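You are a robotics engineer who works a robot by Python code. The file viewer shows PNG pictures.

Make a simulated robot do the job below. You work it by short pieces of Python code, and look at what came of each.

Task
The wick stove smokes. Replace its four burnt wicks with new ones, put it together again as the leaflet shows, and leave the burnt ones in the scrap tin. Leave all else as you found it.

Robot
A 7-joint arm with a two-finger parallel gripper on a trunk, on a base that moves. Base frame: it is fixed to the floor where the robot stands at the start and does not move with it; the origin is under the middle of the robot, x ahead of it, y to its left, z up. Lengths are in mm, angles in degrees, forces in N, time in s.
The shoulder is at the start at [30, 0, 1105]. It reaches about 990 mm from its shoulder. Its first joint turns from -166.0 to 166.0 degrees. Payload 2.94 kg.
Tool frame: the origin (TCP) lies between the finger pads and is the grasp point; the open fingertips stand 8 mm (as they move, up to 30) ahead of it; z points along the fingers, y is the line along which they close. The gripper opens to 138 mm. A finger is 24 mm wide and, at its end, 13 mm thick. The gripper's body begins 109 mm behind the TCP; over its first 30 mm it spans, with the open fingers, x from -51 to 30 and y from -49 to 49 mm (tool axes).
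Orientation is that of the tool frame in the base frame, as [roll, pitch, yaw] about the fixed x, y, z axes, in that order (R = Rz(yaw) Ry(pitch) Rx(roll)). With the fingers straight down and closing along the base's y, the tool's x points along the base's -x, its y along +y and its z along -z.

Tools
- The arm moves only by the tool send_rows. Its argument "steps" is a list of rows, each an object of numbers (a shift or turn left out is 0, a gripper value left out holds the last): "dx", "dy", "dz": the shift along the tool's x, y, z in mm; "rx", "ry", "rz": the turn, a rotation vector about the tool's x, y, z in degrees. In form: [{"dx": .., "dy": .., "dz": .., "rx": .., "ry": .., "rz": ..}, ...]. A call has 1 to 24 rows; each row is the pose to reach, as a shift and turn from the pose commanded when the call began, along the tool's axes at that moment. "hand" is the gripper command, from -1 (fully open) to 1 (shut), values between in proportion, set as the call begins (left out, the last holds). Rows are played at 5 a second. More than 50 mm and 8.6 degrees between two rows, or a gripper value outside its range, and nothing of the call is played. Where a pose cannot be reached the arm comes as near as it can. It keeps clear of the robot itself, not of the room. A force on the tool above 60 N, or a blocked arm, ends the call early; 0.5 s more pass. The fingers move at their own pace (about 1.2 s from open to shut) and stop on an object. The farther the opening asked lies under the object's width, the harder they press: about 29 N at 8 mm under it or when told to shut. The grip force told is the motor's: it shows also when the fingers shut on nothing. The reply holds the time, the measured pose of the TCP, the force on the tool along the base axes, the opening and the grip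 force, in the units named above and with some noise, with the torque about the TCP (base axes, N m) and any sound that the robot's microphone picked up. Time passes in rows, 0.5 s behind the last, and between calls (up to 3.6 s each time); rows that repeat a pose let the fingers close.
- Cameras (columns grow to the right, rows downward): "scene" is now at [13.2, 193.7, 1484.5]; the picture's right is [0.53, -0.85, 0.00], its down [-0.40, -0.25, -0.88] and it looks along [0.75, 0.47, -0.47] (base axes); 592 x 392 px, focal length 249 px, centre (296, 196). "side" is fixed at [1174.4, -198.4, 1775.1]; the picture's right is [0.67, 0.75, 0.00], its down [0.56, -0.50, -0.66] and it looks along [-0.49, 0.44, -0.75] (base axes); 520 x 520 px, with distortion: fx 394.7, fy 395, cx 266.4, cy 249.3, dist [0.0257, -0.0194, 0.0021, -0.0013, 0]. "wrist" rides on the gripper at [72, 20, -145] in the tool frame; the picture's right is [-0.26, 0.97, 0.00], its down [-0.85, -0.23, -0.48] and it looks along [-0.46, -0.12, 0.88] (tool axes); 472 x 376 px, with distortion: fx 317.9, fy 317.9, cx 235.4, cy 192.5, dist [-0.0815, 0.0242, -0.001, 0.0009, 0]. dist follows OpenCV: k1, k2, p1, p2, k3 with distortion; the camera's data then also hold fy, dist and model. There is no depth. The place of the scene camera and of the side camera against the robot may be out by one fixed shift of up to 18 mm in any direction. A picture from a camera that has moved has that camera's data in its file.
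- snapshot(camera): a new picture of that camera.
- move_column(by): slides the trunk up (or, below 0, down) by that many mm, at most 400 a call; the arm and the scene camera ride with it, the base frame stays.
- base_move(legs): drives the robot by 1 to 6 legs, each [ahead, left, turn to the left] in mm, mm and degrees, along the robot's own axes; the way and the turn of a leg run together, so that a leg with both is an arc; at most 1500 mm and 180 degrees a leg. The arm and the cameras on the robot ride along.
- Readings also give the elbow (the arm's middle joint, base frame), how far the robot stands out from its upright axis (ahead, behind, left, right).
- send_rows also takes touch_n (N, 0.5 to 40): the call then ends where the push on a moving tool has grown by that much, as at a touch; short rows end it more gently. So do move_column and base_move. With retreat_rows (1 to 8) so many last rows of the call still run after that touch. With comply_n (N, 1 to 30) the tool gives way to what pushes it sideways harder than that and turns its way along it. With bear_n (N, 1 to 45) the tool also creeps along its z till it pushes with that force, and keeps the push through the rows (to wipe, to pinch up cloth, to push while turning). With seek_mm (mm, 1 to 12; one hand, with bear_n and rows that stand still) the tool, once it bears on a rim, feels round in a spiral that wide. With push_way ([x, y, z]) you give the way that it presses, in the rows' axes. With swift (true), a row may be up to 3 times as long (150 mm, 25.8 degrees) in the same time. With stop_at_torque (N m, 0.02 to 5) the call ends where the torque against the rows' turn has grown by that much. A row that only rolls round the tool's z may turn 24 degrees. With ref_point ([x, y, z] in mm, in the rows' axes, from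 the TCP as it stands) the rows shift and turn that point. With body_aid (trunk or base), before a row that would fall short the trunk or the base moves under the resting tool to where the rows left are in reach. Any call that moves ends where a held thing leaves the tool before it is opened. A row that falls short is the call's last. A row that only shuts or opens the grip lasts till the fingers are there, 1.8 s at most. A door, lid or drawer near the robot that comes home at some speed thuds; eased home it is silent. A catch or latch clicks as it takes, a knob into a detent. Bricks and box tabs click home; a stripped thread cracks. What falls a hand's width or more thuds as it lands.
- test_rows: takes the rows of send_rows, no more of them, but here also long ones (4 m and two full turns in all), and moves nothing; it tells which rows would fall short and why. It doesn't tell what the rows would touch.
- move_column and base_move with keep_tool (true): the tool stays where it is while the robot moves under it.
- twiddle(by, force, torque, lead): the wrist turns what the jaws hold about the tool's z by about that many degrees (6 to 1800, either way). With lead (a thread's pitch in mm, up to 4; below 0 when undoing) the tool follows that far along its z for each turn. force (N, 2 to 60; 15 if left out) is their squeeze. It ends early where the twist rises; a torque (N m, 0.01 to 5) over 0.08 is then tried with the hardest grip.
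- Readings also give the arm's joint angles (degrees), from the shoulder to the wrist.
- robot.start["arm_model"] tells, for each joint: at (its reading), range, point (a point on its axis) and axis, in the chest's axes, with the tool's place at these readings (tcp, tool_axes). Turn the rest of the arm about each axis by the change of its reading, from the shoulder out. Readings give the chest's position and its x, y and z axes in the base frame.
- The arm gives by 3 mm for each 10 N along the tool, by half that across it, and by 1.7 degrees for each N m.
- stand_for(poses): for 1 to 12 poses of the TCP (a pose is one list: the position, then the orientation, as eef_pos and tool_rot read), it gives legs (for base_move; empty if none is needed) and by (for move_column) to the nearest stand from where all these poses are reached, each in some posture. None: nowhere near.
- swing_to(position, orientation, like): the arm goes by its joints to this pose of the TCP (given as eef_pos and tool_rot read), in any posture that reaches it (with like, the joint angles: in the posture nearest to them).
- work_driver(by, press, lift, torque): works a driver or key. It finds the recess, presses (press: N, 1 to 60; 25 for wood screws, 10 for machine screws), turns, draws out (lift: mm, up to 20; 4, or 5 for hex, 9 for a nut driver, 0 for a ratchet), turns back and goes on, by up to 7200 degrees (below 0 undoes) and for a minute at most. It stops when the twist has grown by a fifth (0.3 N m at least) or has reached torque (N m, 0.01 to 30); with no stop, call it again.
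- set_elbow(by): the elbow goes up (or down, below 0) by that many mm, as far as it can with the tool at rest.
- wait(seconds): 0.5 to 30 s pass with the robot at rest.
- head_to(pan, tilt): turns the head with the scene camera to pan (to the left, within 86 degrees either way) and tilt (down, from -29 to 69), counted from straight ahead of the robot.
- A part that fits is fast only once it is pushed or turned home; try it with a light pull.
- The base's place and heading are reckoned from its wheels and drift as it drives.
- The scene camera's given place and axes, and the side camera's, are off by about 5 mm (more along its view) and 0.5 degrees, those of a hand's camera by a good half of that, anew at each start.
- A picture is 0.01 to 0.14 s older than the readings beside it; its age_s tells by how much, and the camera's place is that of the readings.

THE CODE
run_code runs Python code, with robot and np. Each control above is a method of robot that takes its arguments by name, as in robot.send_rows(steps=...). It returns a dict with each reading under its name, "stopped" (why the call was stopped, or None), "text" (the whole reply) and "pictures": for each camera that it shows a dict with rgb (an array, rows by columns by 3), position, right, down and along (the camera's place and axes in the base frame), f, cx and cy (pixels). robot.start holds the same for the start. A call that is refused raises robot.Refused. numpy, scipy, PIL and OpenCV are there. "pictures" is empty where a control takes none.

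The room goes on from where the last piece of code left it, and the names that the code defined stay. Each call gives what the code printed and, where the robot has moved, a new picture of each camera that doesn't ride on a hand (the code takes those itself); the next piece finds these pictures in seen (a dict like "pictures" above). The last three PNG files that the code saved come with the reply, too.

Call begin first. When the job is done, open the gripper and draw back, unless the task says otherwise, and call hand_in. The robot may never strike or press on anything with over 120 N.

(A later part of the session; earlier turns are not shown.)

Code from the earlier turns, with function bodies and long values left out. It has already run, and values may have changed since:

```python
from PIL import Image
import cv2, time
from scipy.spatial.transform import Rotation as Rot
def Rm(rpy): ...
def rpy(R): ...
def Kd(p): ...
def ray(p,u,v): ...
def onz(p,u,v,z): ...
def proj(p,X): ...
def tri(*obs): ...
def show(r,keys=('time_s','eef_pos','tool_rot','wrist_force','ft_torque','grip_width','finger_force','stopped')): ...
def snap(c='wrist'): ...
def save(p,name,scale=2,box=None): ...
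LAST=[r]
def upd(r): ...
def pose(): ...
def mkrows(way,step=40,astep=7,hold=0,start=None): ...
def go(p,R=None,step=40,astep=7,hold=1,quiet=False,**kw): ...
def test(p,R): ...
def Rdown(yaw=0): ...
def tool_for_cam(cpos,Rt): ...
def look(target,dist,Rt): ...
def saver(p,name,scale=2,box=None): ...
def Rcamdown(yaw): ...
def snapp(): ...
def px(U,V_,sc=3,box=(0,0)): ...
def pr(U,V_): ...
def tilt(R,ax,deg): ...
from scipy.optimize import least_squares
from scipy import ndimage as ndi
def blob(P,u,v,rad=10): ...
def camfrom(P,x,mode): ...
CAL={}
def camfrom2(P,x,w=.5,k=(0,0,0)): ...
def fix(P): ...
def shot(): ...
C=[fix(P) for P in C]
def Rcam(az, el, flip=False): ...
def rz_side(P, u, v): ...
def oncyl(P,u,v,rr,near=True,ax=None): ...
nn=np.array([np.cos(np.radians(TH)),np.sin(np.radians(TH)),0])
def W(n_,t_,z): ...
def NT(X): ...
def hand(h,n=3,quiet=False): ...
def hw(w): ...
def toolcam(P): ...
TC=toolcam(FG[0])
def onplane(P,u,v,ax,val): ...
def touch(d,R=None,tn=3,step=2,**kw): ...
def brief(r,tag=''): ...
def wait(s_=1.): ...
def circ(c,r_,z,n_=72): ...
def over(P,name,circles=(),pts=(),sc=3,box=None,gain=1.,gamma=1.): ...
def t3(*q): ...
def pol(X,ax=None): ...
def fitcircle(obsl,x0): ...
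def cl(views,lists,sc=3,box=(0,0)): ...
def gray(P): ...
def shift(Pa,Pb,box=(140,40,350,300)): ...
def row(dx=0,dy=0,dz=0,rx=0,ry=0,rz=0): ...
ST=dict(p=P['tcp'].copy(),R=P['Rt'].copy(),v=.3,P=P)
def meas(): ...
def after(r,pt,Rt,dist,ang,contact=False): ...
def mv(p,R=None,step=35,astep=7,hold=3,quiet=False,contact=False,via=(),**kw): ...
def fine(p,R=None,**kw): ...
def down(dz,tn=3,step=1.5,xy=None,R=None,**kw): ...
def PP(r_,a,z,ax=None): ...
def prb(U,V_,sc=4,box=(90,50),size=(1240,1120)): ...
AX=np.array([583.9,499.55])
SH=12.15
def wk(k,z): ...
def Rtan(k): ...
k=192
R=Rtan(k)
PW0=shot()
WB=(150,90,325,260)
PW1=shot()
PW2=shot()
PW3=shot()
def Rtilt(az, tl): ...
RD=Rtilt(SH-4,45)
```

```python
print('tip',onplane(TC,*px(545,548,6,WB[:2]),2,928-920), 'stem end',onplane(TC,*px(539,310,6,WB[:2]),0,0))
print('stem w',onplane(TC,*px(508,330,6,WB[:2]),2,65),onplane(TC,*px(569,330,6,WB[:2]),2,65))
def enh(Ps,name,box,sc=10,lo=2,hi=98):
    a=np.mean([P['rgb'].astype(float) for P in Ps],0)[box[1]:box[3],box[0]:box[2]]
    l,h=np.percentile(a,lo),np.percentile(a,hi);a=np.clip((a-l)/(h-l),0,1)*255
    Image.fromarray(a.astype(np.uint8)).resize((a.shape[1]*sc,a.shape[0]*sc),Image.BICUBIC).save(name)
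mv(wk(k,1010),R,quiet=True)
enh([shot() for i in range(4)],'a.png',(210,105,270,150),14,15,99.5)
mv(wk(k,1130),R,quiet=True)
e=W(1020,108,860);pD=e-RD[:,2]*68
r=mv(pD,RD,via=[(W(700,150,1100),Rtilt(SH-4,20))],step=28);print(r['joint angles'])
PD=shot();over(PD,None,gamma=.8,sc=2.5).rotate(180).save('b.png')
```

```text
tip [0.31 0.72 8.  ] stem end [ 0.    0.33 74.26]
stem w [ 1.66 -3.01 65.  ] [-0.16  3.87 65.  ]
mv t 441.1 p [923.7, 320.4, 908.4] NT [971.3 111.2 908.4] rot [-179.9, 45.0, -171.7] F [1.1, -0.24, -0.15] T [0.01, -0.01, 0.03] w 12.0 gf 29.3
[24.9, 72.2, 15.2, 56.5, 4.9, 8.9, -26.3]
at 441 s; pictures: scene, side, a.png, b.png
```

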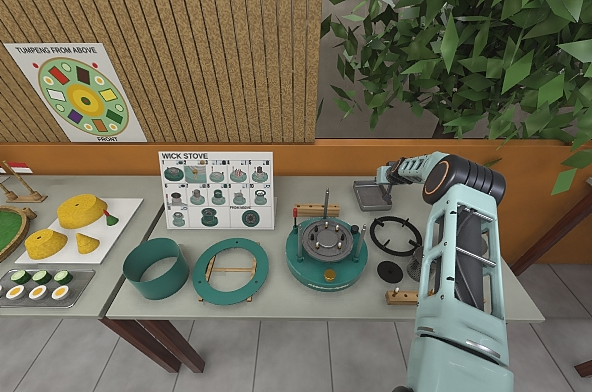

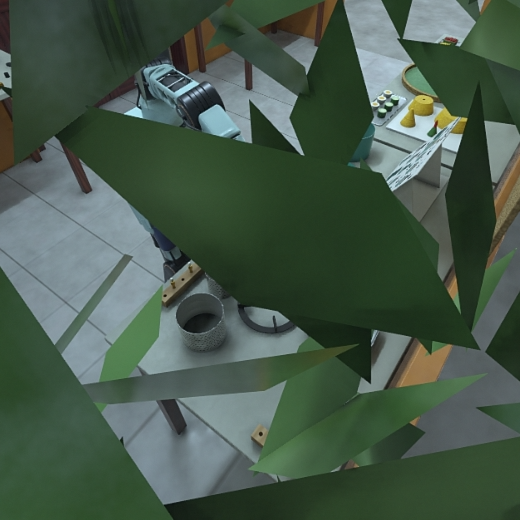

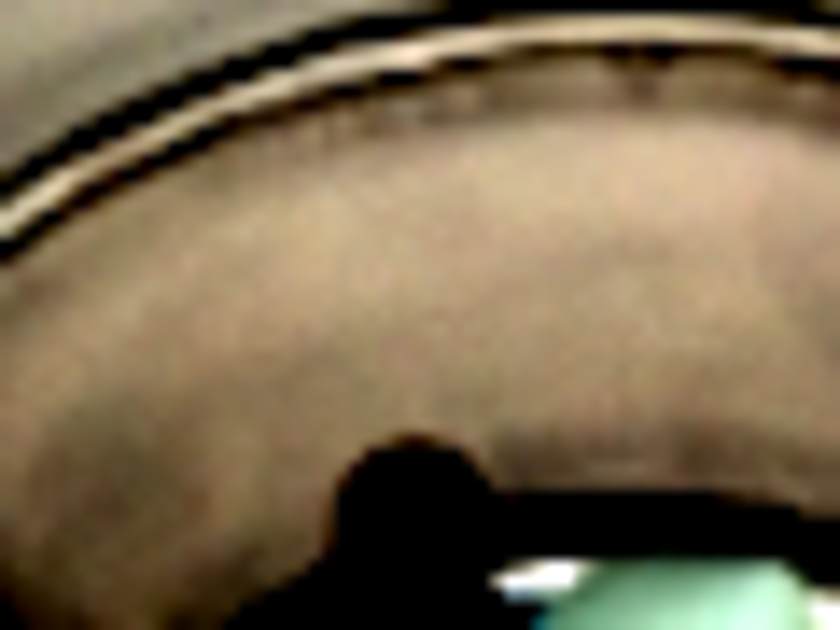

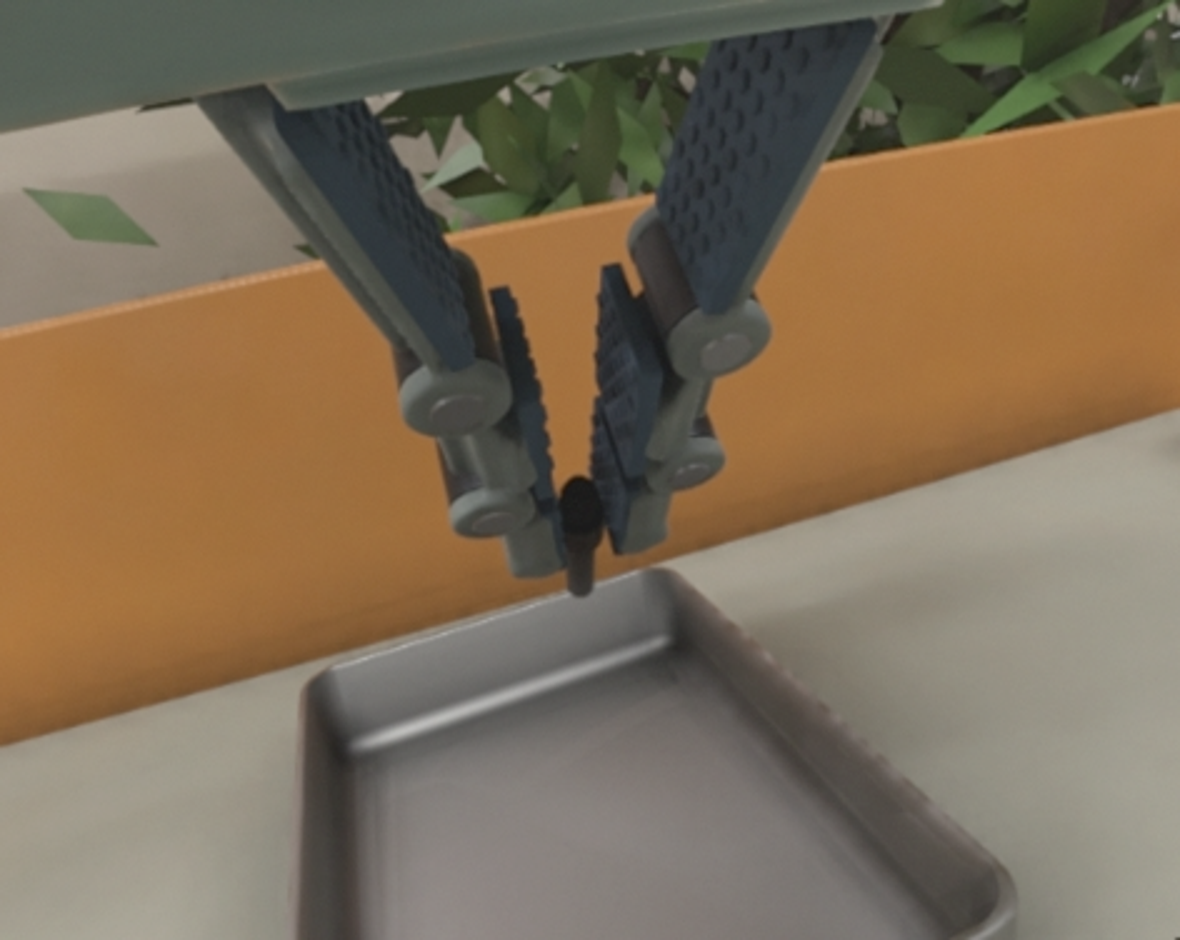

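```python
RD=Rtilt(SH-4,42)
def drop(n_,t_,img='a.png'):
    e=W(n_,t_,850);r=mv(e-RD[:,2]*74,RD,quiet=True,step=25)
    r=down(42,tn=2.5,step=3)
    r=hand(hw(24),5)
    over(shot(),None,gamma=.8,sc=2).rotate(180).save(img)
    r=mv(ST['p']+[0,0,60]-nn*20,step=15,quiet=True)
drop(1025,112)
over(shot(),None,gamma=.8,sc=2).rotate(180).save('b.png');print(LAST[0]['joint angles'])
```

```text
mv t 445.6 p [928.2, 325.6, 864.1] NT [976.9 115.3 864.1] rot [-179.7, 42.1, -171.4] F [0.23, 0.16, -0.01] T [0.06, 0.0, -0.04] w 12.0 gf 28.0
hand t 447.0 p [928.2, 325.6, 864.3] NT [976.9 115.3 864.3] rot [-179.7, 42.1, -171.4] F [0.08, 0.05, -0.01] T [0.01, 0.0, 0.01] w 23.4 gf 0.1
[23.6, 68.1, 12.3, 60.2, 5.3, 11.8, -24.0]
at 449 s; pictures: scene, side, a.png, b.png
```

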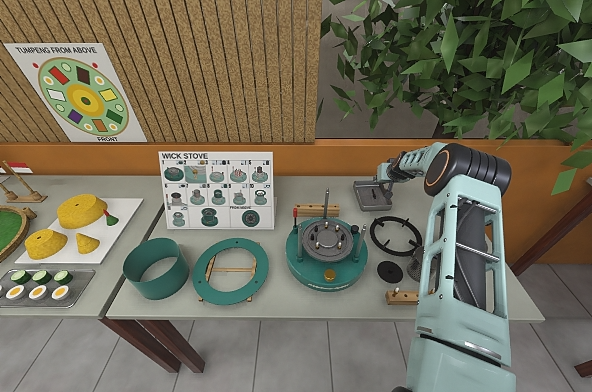

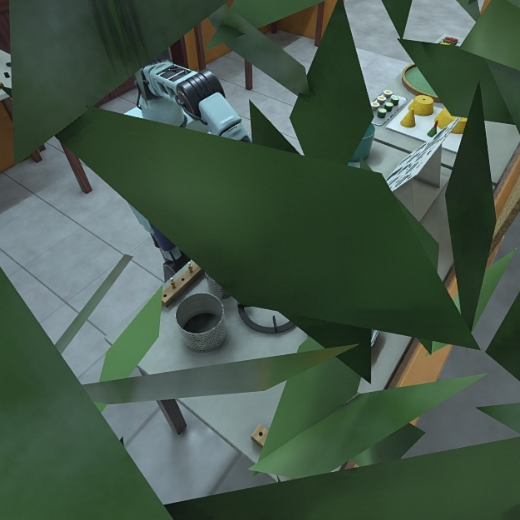

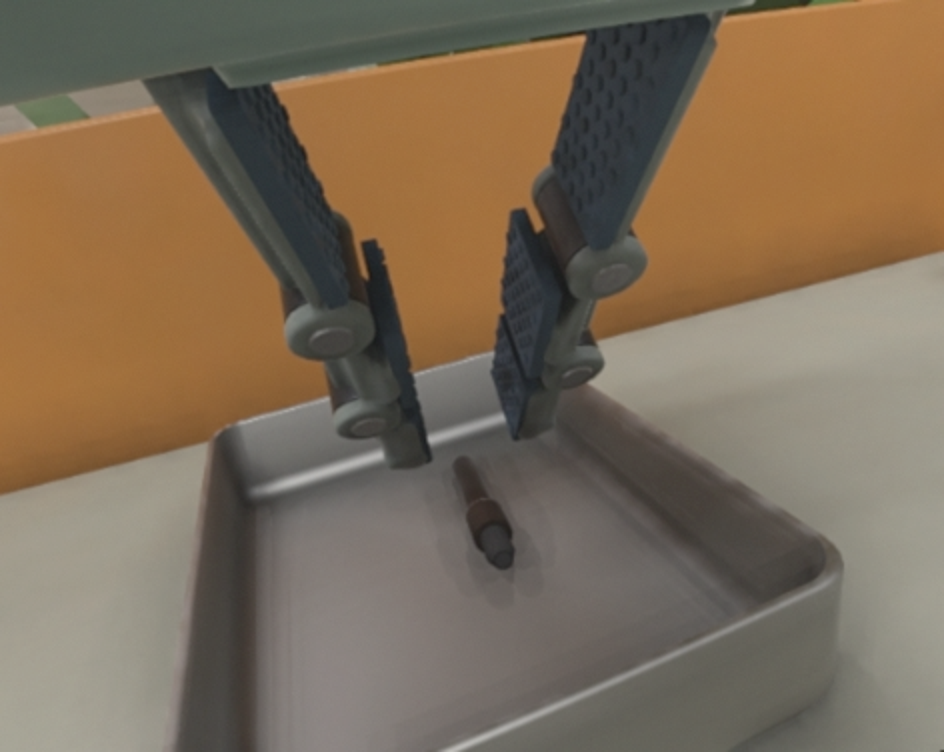

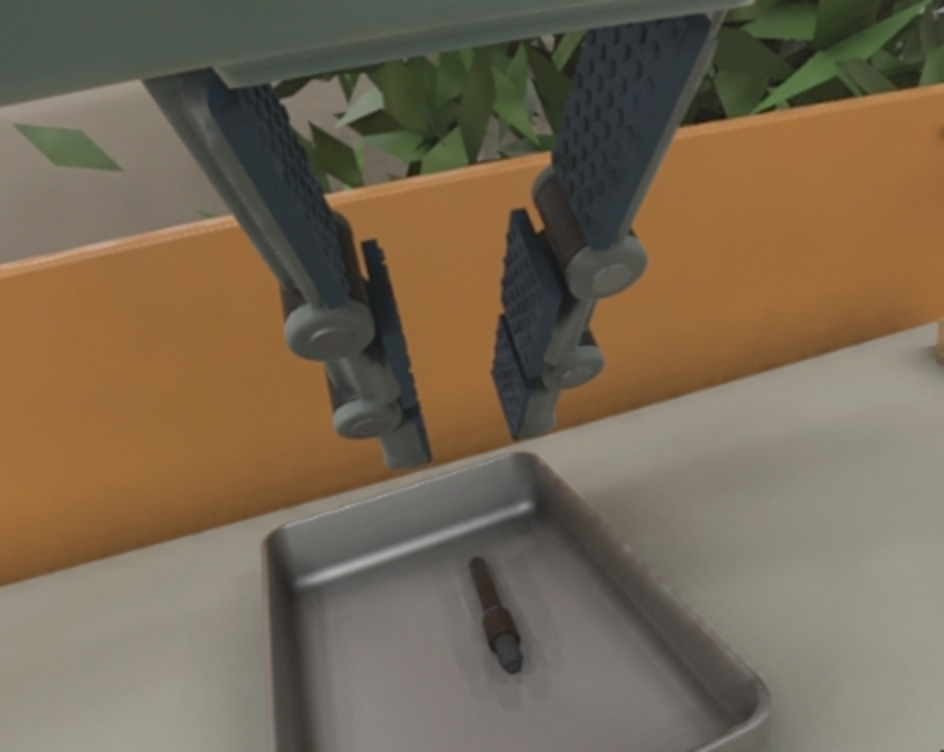

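```python
def from_tin(p,R): return mv(p,R,via=[(W(700,150,1100),Rtilt(SH-4,20))],quiet=True)
R=Rdown(SH)
from_tin(wk(192,1090),R)
hand(hw(70),3,quiet=True)
mv(wk(192,960)-nn*5,R);Ps=[shot() for i in range(3)]
over(Ps[0],'a.png',[(wk(192,0),6.5,894)],gamma=.8,sc=5,box=(130,70,360,280))
mv(wk(192,975)+nn*62,R);Ps2=[shot() for i in range(3)]
over(Ps2[0],'b.png',[(wk(192,0),6.5,894)],gamma=.8,sc=5,box=(130,10,360,220))
```

```text
mv t 455.4 p [529.5, 486.5, 959.3] NT [622.9 359.3 959.3] rot [-179.8, -0.2, -167.7] F [0.39, 0.4, -0.4] T [-0.02, -0.03, 0.04] w 70.3 gf 0.1
mv t 456.5 p [595.0, 503.1, 974.6] NT [690.4 361.2 974.6] rot [-179.8, -0.3, -167.8] F [0.69, 0.24, 0.06] T [0.03, 0.02, 0.03] w 70.3 gf 0.0
at 457 s; pictures: scene, side, a.png, b.png
```

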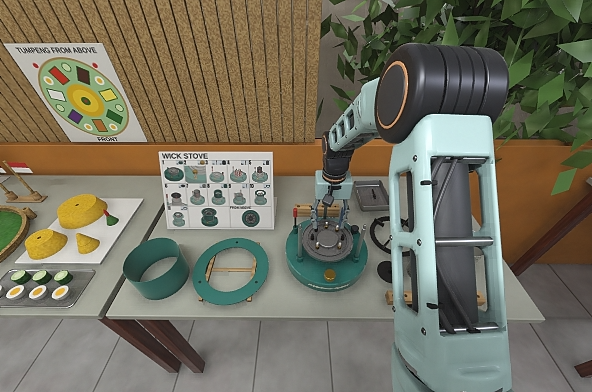

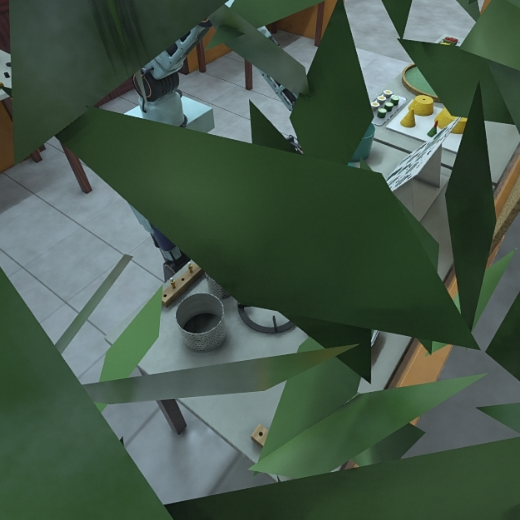

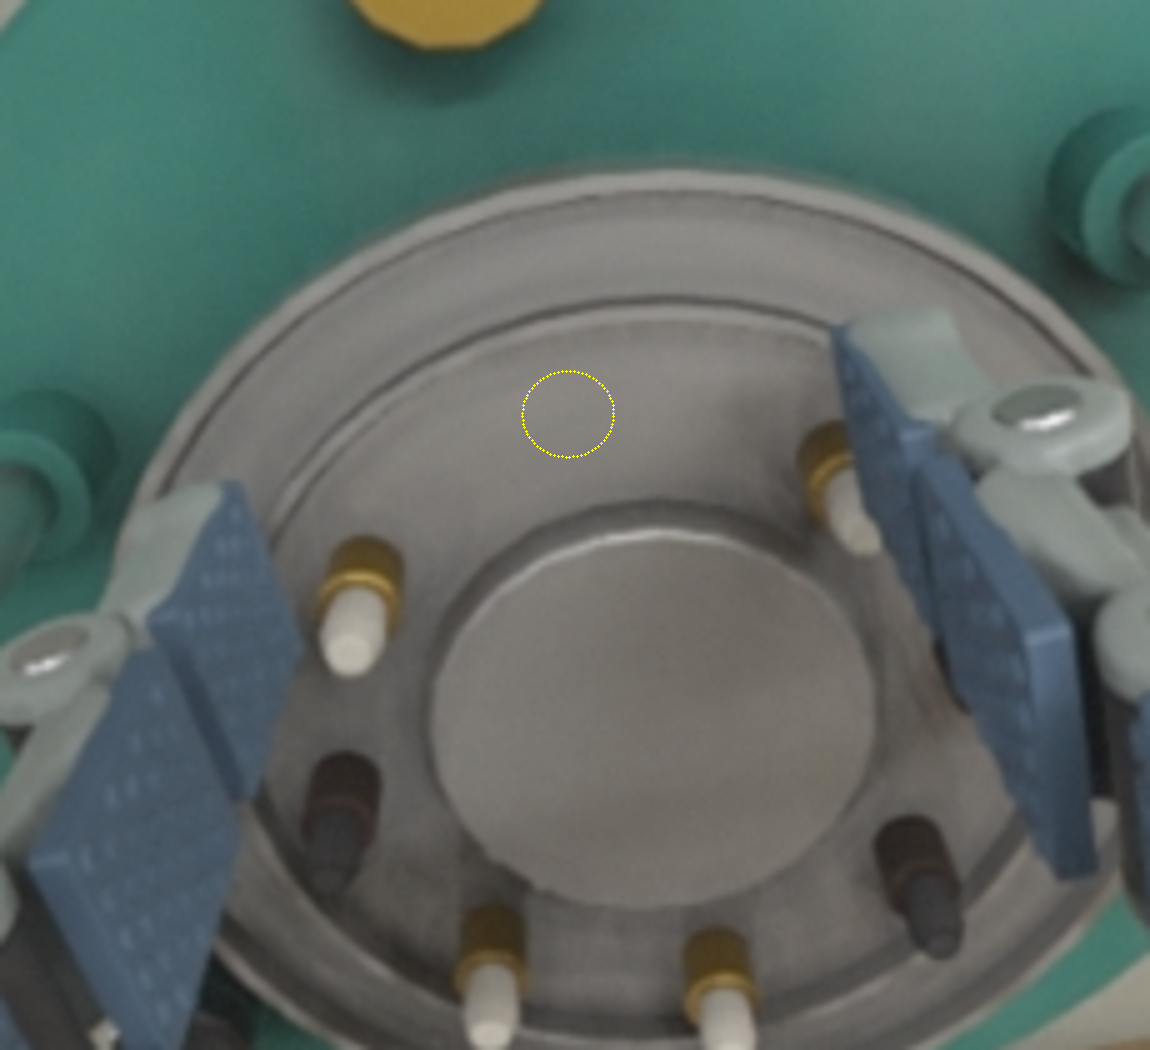

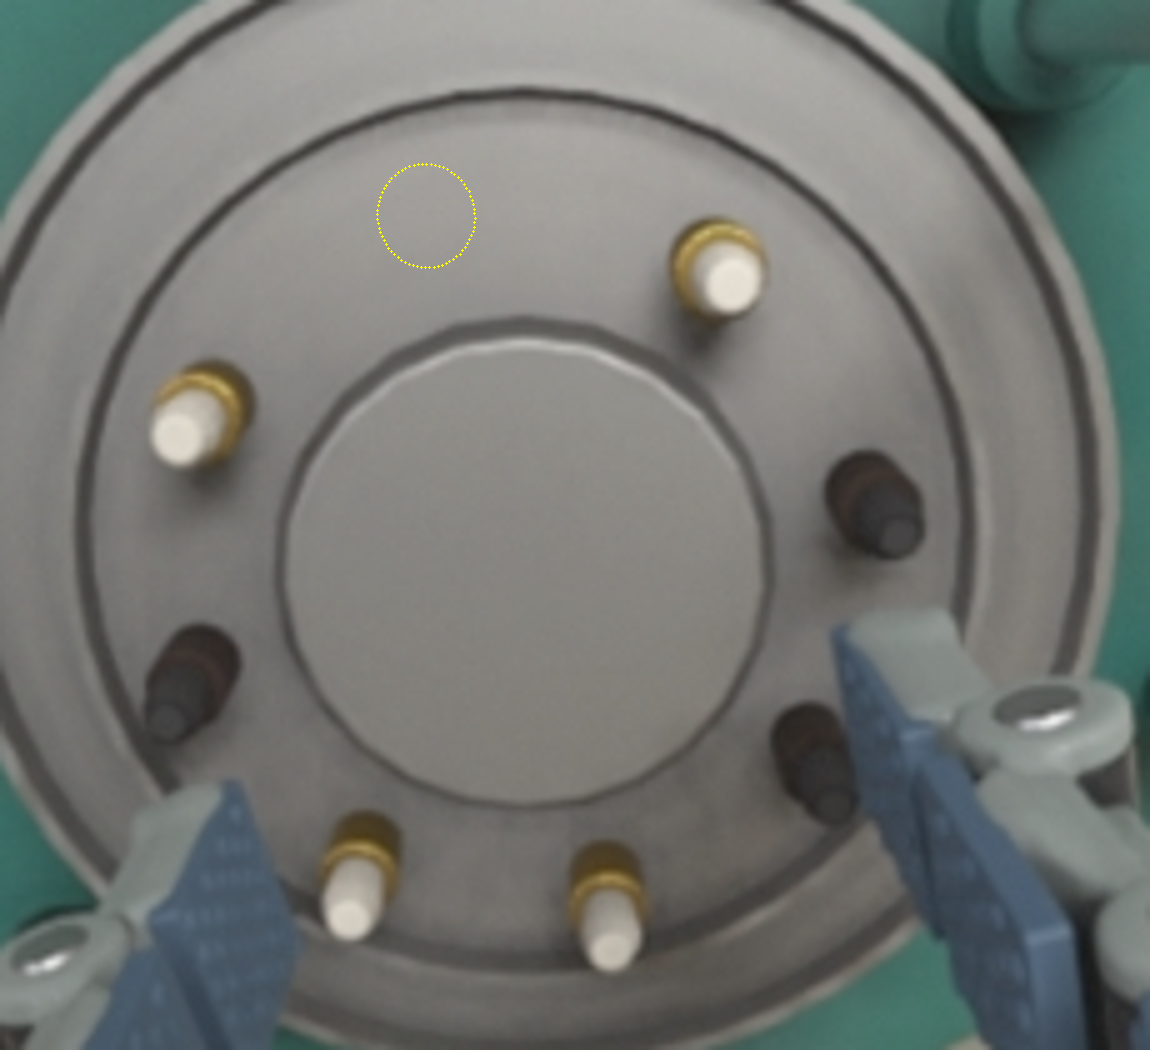

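```python
Hc=CAL[.5,100][9:21].reshape(4,3)
A_=np.stack([np.ones(4),[0,2,5,6]],1);co=np.linalg.lstsq(A_,Hc,rcond=None)[0]
def hole(i): return co[0]+co[1]*i
tips={1:[(495,686),(644,811),(531,450)],3:[(744,688),(776,650),(663,659)],4:[(869,689),(852,556),(719,747)],7:[(1234,691),(1137,203),(855,960)]}
NW={}
for i,q in tips.items():
    X,e=tri(*[(C[j],*px(*a)) for j,a in enumerate(q)]);NW[i]=X;print(i,hole(i),X,e,NT(X)-NT(hole(i)))
R=Rdown(SH)
hand(hw(20),3,quiet=True)
mv(np.r_[hole(7)[:2],1090],R,via=[(ST['p']*[1,1,0]+[0,0,1090],R)],quiet=True)
fine(np.r_[NW[7][:2],915],R,step=25)
over(shot(),'a.png',[(hole(7),4.5,830.8),(NW[7],6,856)],[NW[7]],gamma=.8,sc=6,box=WB)
```

```text
1 [511.23  67.24 830.76] [510.72  68.01 873.62] [0.57 0.23 0.45] [-0.33  0.86 42.86]
3 [496.19 137.43 830.71] [496.05 137.94 872.93] [0.65 0.17 0.51] [-0.02  0.53 42.22]
4 [488.67 172.52 830.68] [488.5  172.8  873.09] [0.56 0.07 0.49] [-0.11  0.31 42.41]
7 [466.11 277.79 830.6 ] [466.18 278.04 873.15] [0.59 0.1  0.51] [ 0.11  0.23 42.55]
fine t 464.0 p [467.1, 279.5, 914.7] NT [516.8 170.9 914.7] rot [-179.9, 0.1, -167.8] F [-0.24, -0.48, -0.14] T [-0.02, 0.0, -0.05] w 20.2 gf 0.0
     est [466.77 278.59 914.92] blend [467.58 279.35 914.8 ]
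at 464 s; pictures: scene, side, a.png
```

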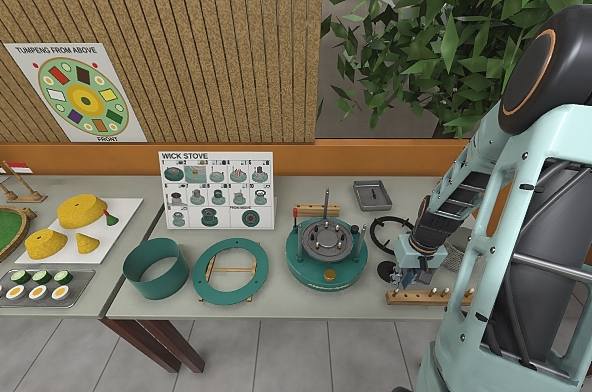

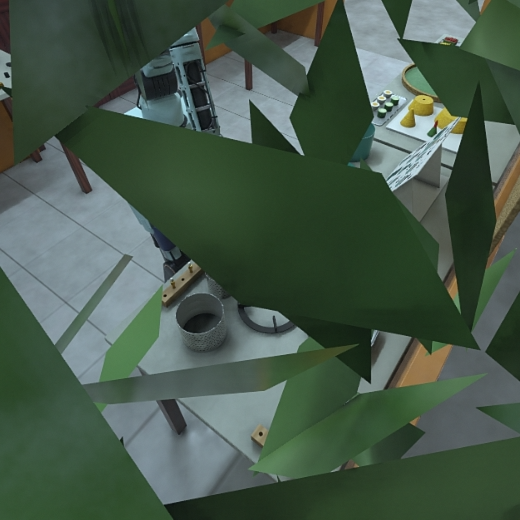

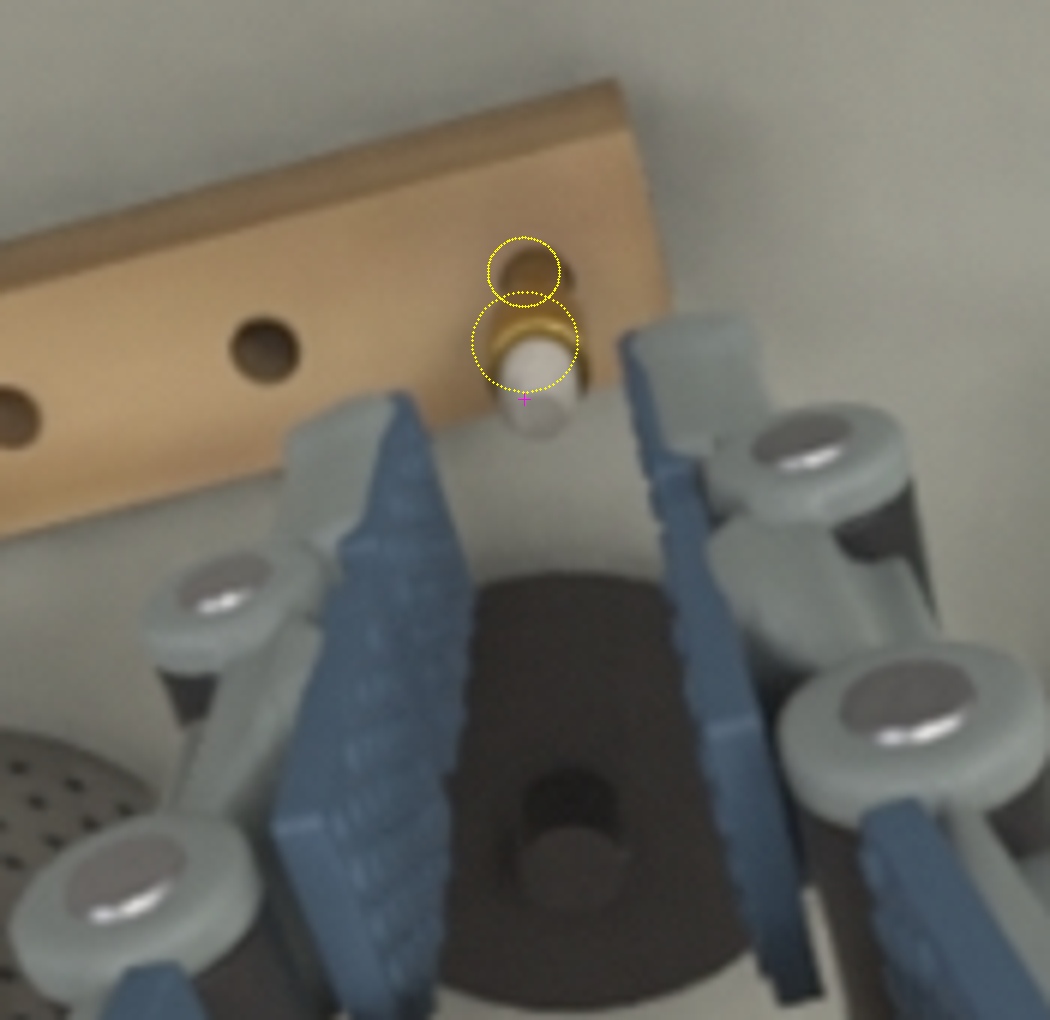

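```python
P=ST['P']
def rel(U,V_,zt): return onplane(TC,*px(U,V_,6,WB[:2]),2,zt)
d1=rel(540,412,914.9-873.1);d2=rel(538,281,914.9-830.8);print(d1,d2)
tg=ST['p']+ST['R']@np.r_[(d1[:2]+d2[:2])/2-[0.2,0.6],0];print(tg,tg[:2]-NW[7][:2])
RO_=tg[:2]-NW[7][:2]
r=down(ST['p'][2]-880.1,tn=2.5,xy=tg[:2],step=2)
over(shot(),'a.png',gamma=.8,sc=6,box=WB)
```

```text
[-0.12  0.29 41.8 ] [ 0.43  0.35 84.1 ]
[466.87 278.32 914.92] [0.69 0.28]
mv t 468.4 p [466.9, 276.4, 879.9] NT [516.  167.9 879.9] rot [-179.9, 0.1, -167.8] F [-0.02, -0.09, 0.01] T [0.03, -0.01, -0.01] w 20.2 gf 0.0
at 468 s; pictures: scene, side, a.png
```

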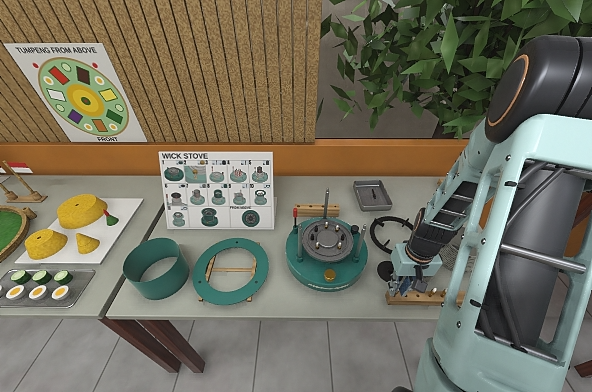

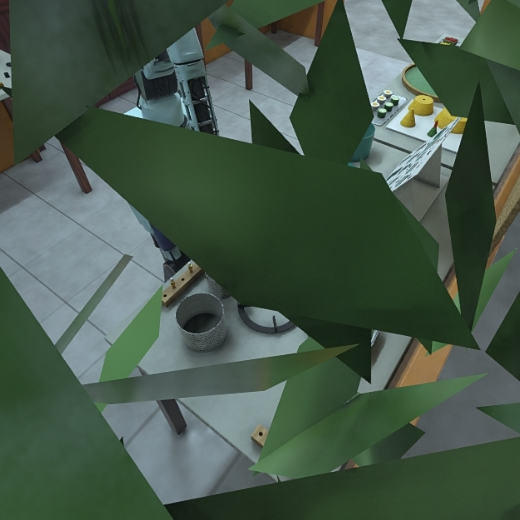

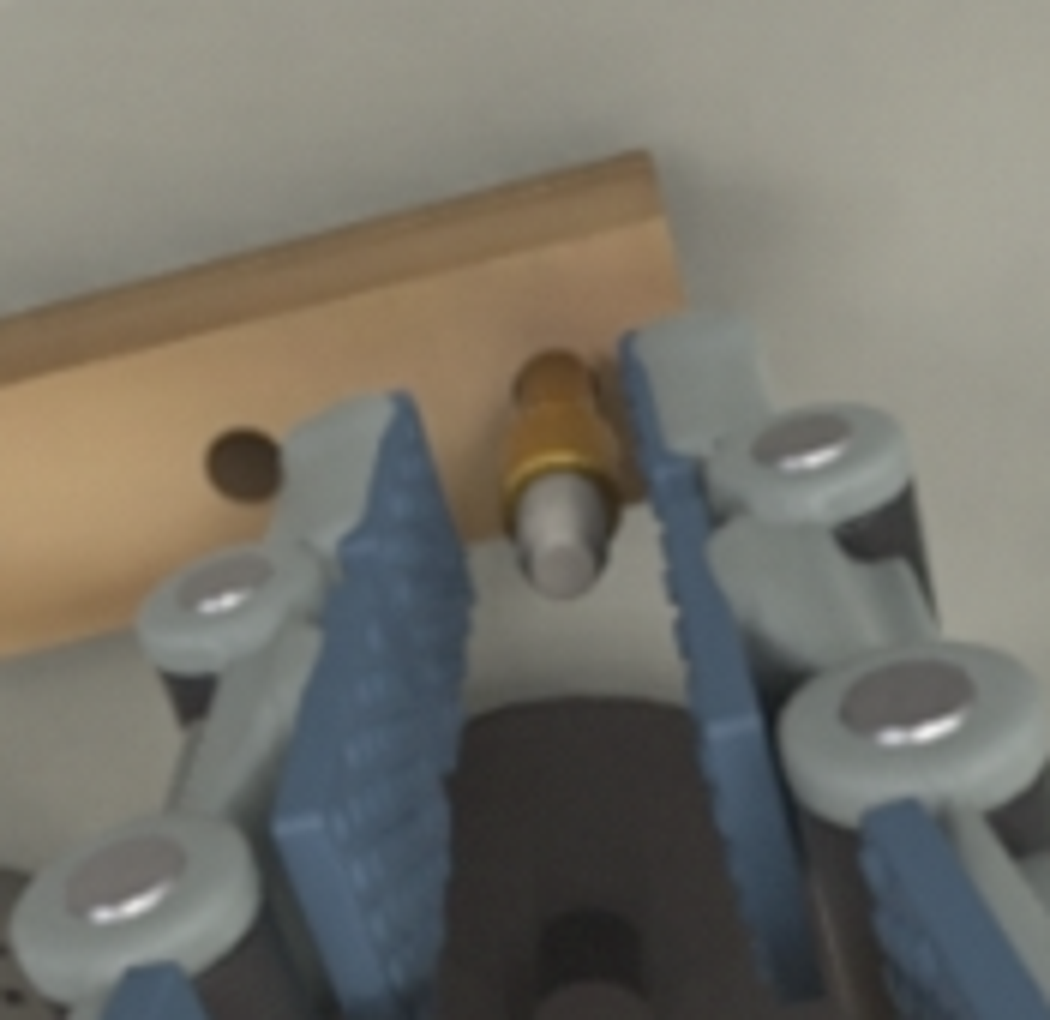

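```python
d1=rel(562,568,7);print(d1)
def nudge(dt,**kw): return mv(ST['p']+ST['R']@np.array(dt,float),contact=True,quiet=True,**kw)
nudge([d1[0]-.2,d1[1]-.7,0])
over(shot(),'a.png',gamma=.8,sc=6,box=WB)
r=hand(1,5)
r=mv(ST['p']+[0,0,45],step=3,touch_n=4,contact=True)
r=mv(ST['p']+[0,0,40],step=10)
PN=shot();over(PN,'b.png',gamma=.8,sc=6,box=WB)
```

```text
[-1.55  1.81  7.  ]
hand t 470.9 p [467.7, 278.2, 880.9] NT [517.1 169.5 880.9] rot [-179.9, 0.1, -167.8] F [0.03, -0.09, -0.03] T [0.0, 0.0, 0.05] w 12.1 gf 29.4
mv t 474.7 p [466.5, 279.6, 924.2] NT [516.3 171.1 924.2] rot [-179.9, 0.1, -167.8] F [-0.24, 0.07, 0.15] T [-0.01, 0.02, 0.01] w 12.1 gf 28.9
mv t 476.2 p [466.4, 277.5, 964.7] NT [515.7 169.1 964.7] rot [-179.9, 0.2, -167.8] F [-0.07, 0.04, 0.43] T [-0.04, 0.02, -0.02] w 12.1 gf 28.7
at 476 s; pictures: scene, side, a.png, b.png
```

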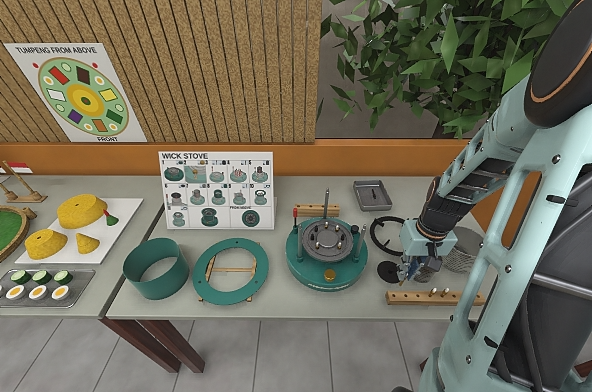

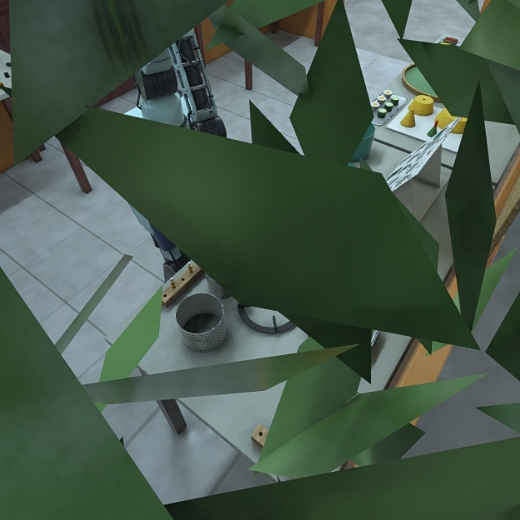

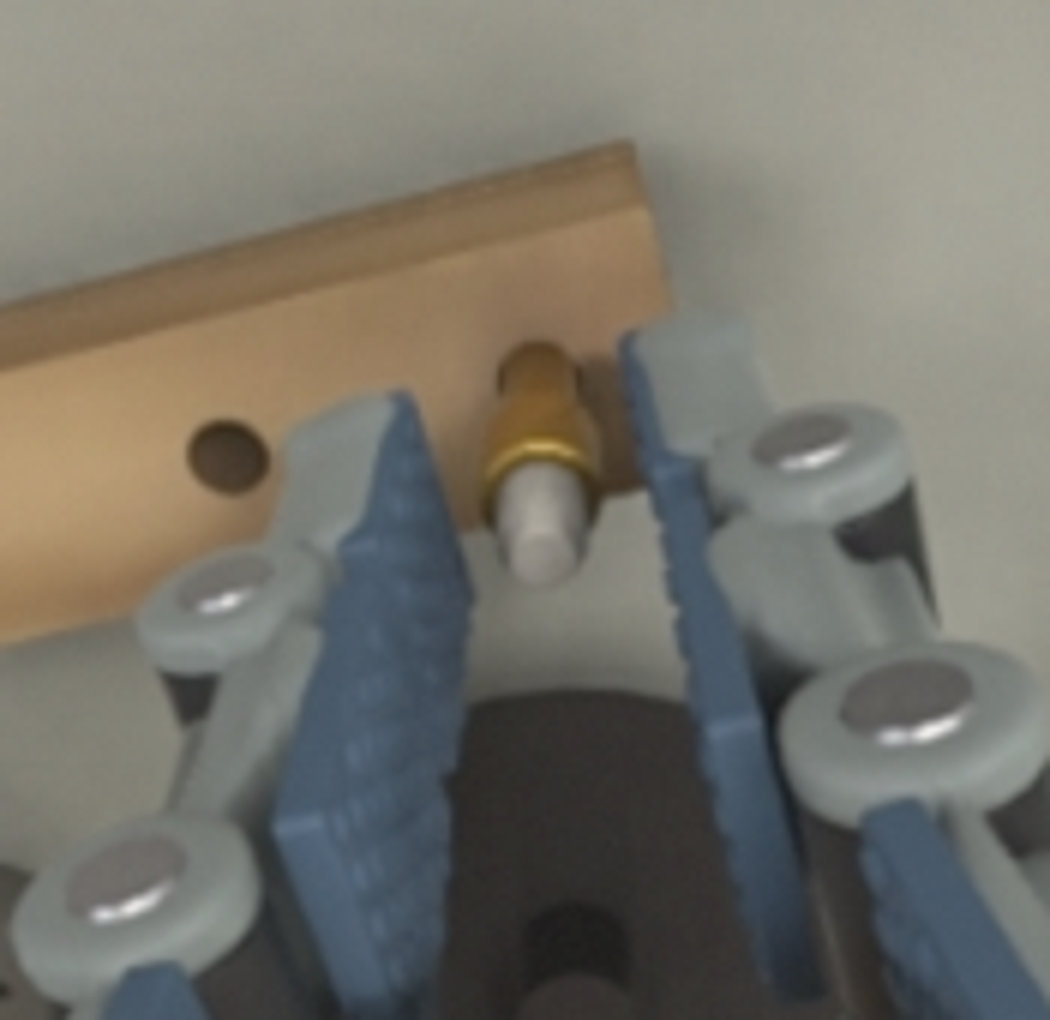

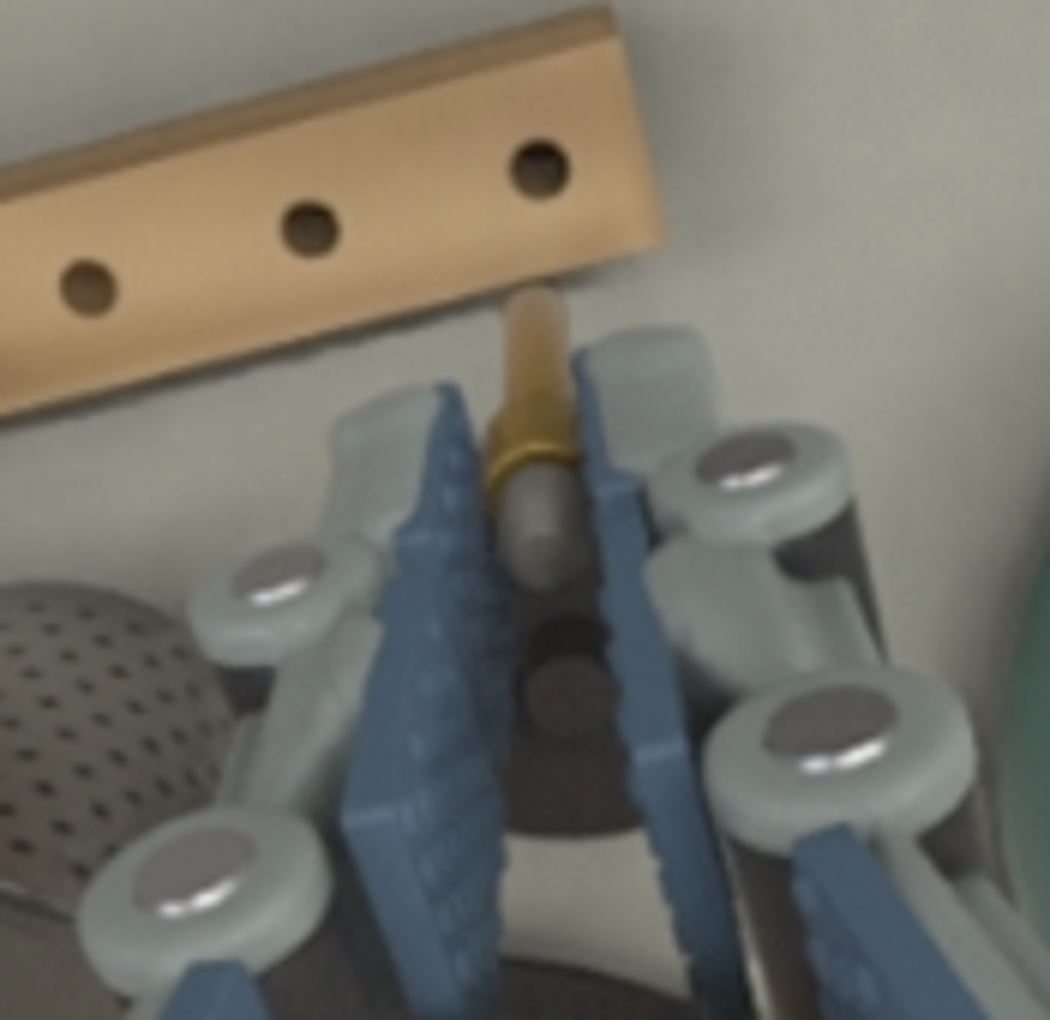

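```python
k=192;R=Rtan(k)
fine(wk(k,973),R,via=[(ST['p']*[1,1,0]+[0,0,1130],R),(wk(k,1130),R),(wk(k,995),R)])
def fingermask():
    m=np.ones((376,472),np.uint8)
    poly=np.array([(315,415),(455,365),(495,270),(580,270),(590,320),(720,310),(745,400),(870,430),(1010,700),(1300,1400),(1500,1720),(-450,1720),(50,920),(170,590)],float)
    cv2.fillPoly(m,[np.round(poly/6+WB[:2]).astype(np.int32)],0);m[300:]=0;return m
FM=fingermask()
def hp(P):
    g=gray(P);return (cv2.GaussianBlur(g,(0,0),.8)-cv2.GaussianBlur(g,(0,0),3.5))/(cv2.GaussianBlur(g,(0,0),8)+10)
def samp(img,uv): return ndi.map_coordinates(img,[uv[:,1],uv[:,0]],order=1,mode='nearest')
def register(Pref,P,r0=28,r1=88,z=896.5,mask=None,verbose=True):
    # shift d to add to P's camera position so that it agrees with Pref on the burner plate
    mask=FM if mask is None else mask
    g=np.mgrid[-r1:r1:.9,-r1:r1:.9].reshape(2,-1).T;rr=np.linalg.norm(g,axis=1);g=g[(rr>r0)&(rr<r1)]
    X=np.c_[g+AX,np.full(len(g),z)]
    ua,ub=proj(Pref,X),proj(P,X);me=cv2.erode(mask,np.ones((9,9),np.uint8),borderValue=0).astype(float)
    ok=(samp(me,ua)>.99)&(samp(me,ub)>.99);X=X[ok];a=samp(hp(Pref),ua[ok]);hb=hp(P)
    def f(d): return samp(hb,proj(P,X-d))-a
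    best=min([least_squares(f,np.array(x0,float)+1e-2,diff_step=None,x_scale=1,loss='soft_l1',f_scale=.03,jac=lambda d:np.stack([(f(d+e)-f(d-e))/.4 for e in np.eye(3)*.2],1)) for x0 in [(0,0,0),(1,1,0),(-1,-1,0)]],key=lambda s_:s_.cost)
    if verbose: print('reg',best.x,'corr',np.corrcoef(a,best.fun+a)[0,1].round(2),len(a))
    return best.x
P=ST['P']
for Pr in [PW1,PW2,PW3]:
    d=register(Pr,P);print('   tcp now in ref frame',P['tcp']+d,'ref tcp',Pr['tcp'],'diff',P['tcp']+d-Pr['tcp'])
over(P,'a.png',[(wk(k,0),4.5,894)],gamma=.7,sc=6,box=WB)
```

```text
fine t 480.3 p [533.6, 489.3, 973.5] NT [627.5 361.1 973.5] rot [179.9, -0.2, -167.8] F [0.21, -0.21, -0.7] T [0.0, -0.02, 0.05] w 12.1 gf 29.1
     est [534.85 489.05 973.19] blend [534.68 489.04 973.28]
reg [-0.46  0.55 -0.82] corr 0.95 9503
   tcp now in ref frame [534.22 489.59 972.46] ref tcp [535.94 489.91 928.64] diff [-1.72 -0.32 43.82]
reg [-0.37  0.21 -0.56] corr 0.99 10739
   tcp now in ref frame [534.31 489.25 972.72] ref tcp [535.8  489.08 968.97] diff [-1.49  0.16  3.74]
reg [-0.85  0.33 -0.11] corr 0.98 10730
   tcp now in ref frame [533.83 489.36 973.18] ref tcp [535.63 490.03 990.87] diff [ -1.8   -0.66 -17.69]
at 480 s; pictures: scene, side, a.png
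```

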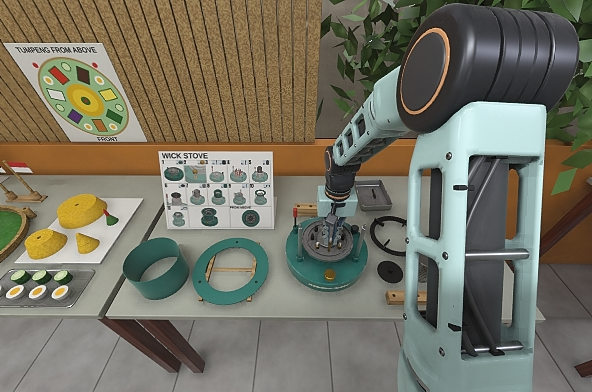

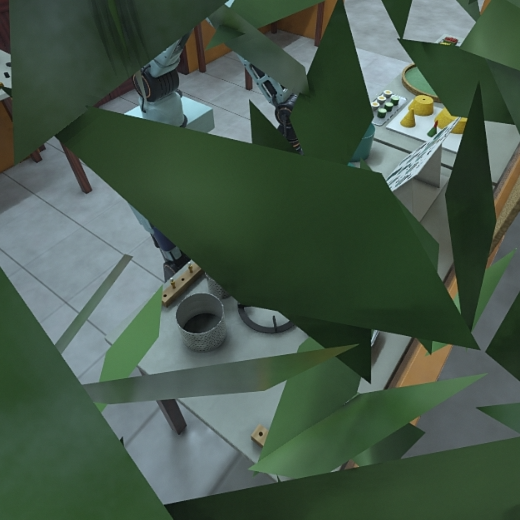

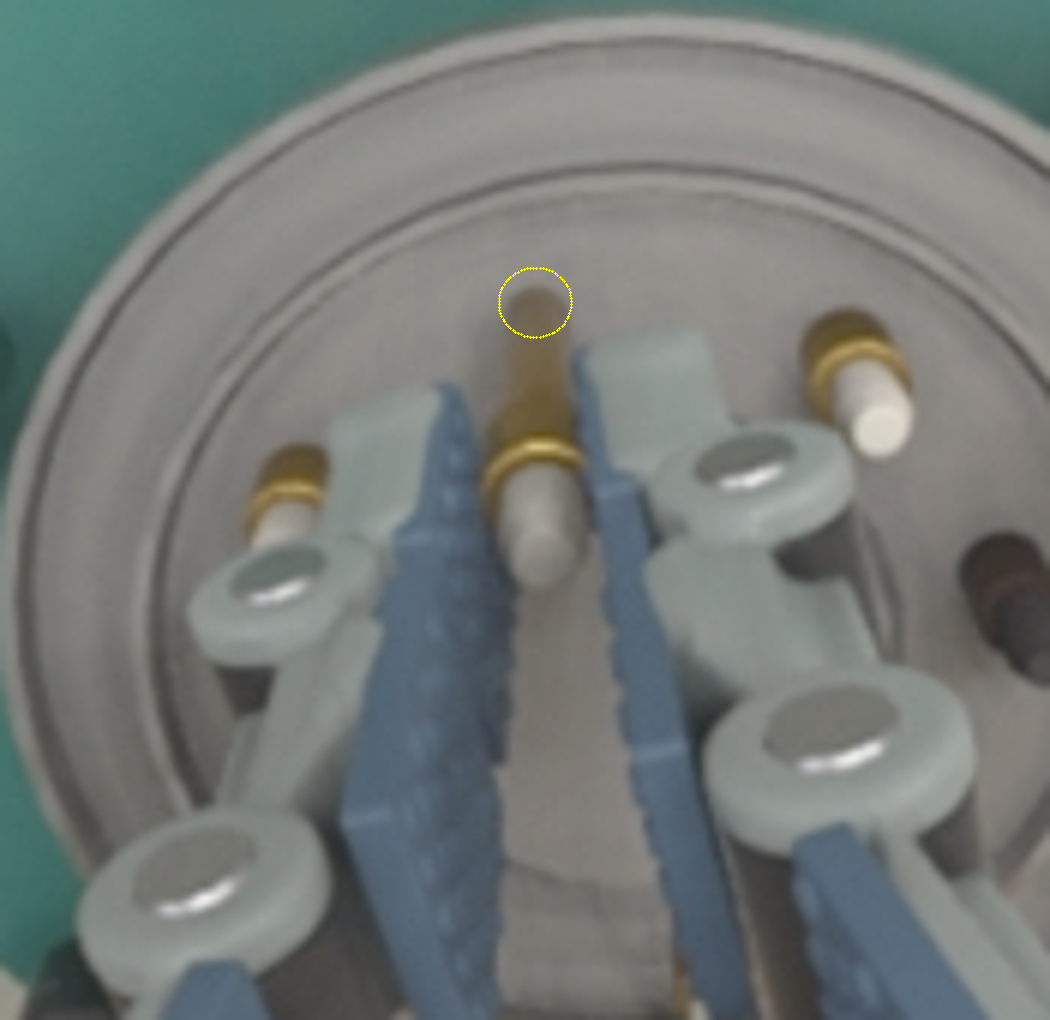

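```python
def stem_err(refs,P,s_new,s_old=np.array([0,.33])):
    out=[]
    for Pr in refs:
        d=register(Pr,P,verbose=False)
        zz=min(74,Pr['tcp'][2]-894.5)
        hole_=Pr['tcp']+Pr['Rt']@np.r_[s_old,zz]
        e=P['tcp']+d+P['Rt']@np.r_[s_new,74]
        out.append(e-hole_)
    out=np.array(out);print('stem err',out[:,:2].round(2).tolist(),'h',out[0,2].round(1));return out[:,:2].mean(0)
s_new=rel(536,313,74.26)[:2];print(s_new)
def servo(refs,s_new,s_old=np.array([0,.33]),tol=.35,n=4):
    for i in range(n):
        e=stem_err(refs,shot(),s_new,s_old)
        if np.linalg.norm(e)<tol: break
        mv(ST['p']-np.r_[e,0],contact=True,quiet=True)
    return e
servo([PW1,PW2],s_new)
r=down(14,tn=1.8,step=.8,contact=True)
P=shot();over(P,'a.png',gamma=.7,sc=6,box=WB);stem_err([PW1,PW2],P,s_new)
```

```text
[-0.28 -0.12]
stem err [[-1.5, -0.54], [-1.24, 0.02]] h 4.0
stem err [[0.48, -0.2], [0.75, 0.36]] h 4.0
stem err [[-0.49, -0.43], [-0.22, 0.13]] h 4.1
stem err [[0.46, -0.19], [0.73, 0.37]] h 4.0
mv t 488.3 p [535.6, 490.8, 958.7] NT [629.8 362.1 958.7] rot [179.8, -0.2, -167.8] F [0.02, -0.41, -0.33] T [0.01, 0.01, 0.02] w 12.1 gf 29.2
stem err [[-0.06, -0.1], [0.21, 0.45]] h -10.1
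at 488 s; pictures: scene, side, a.png
```

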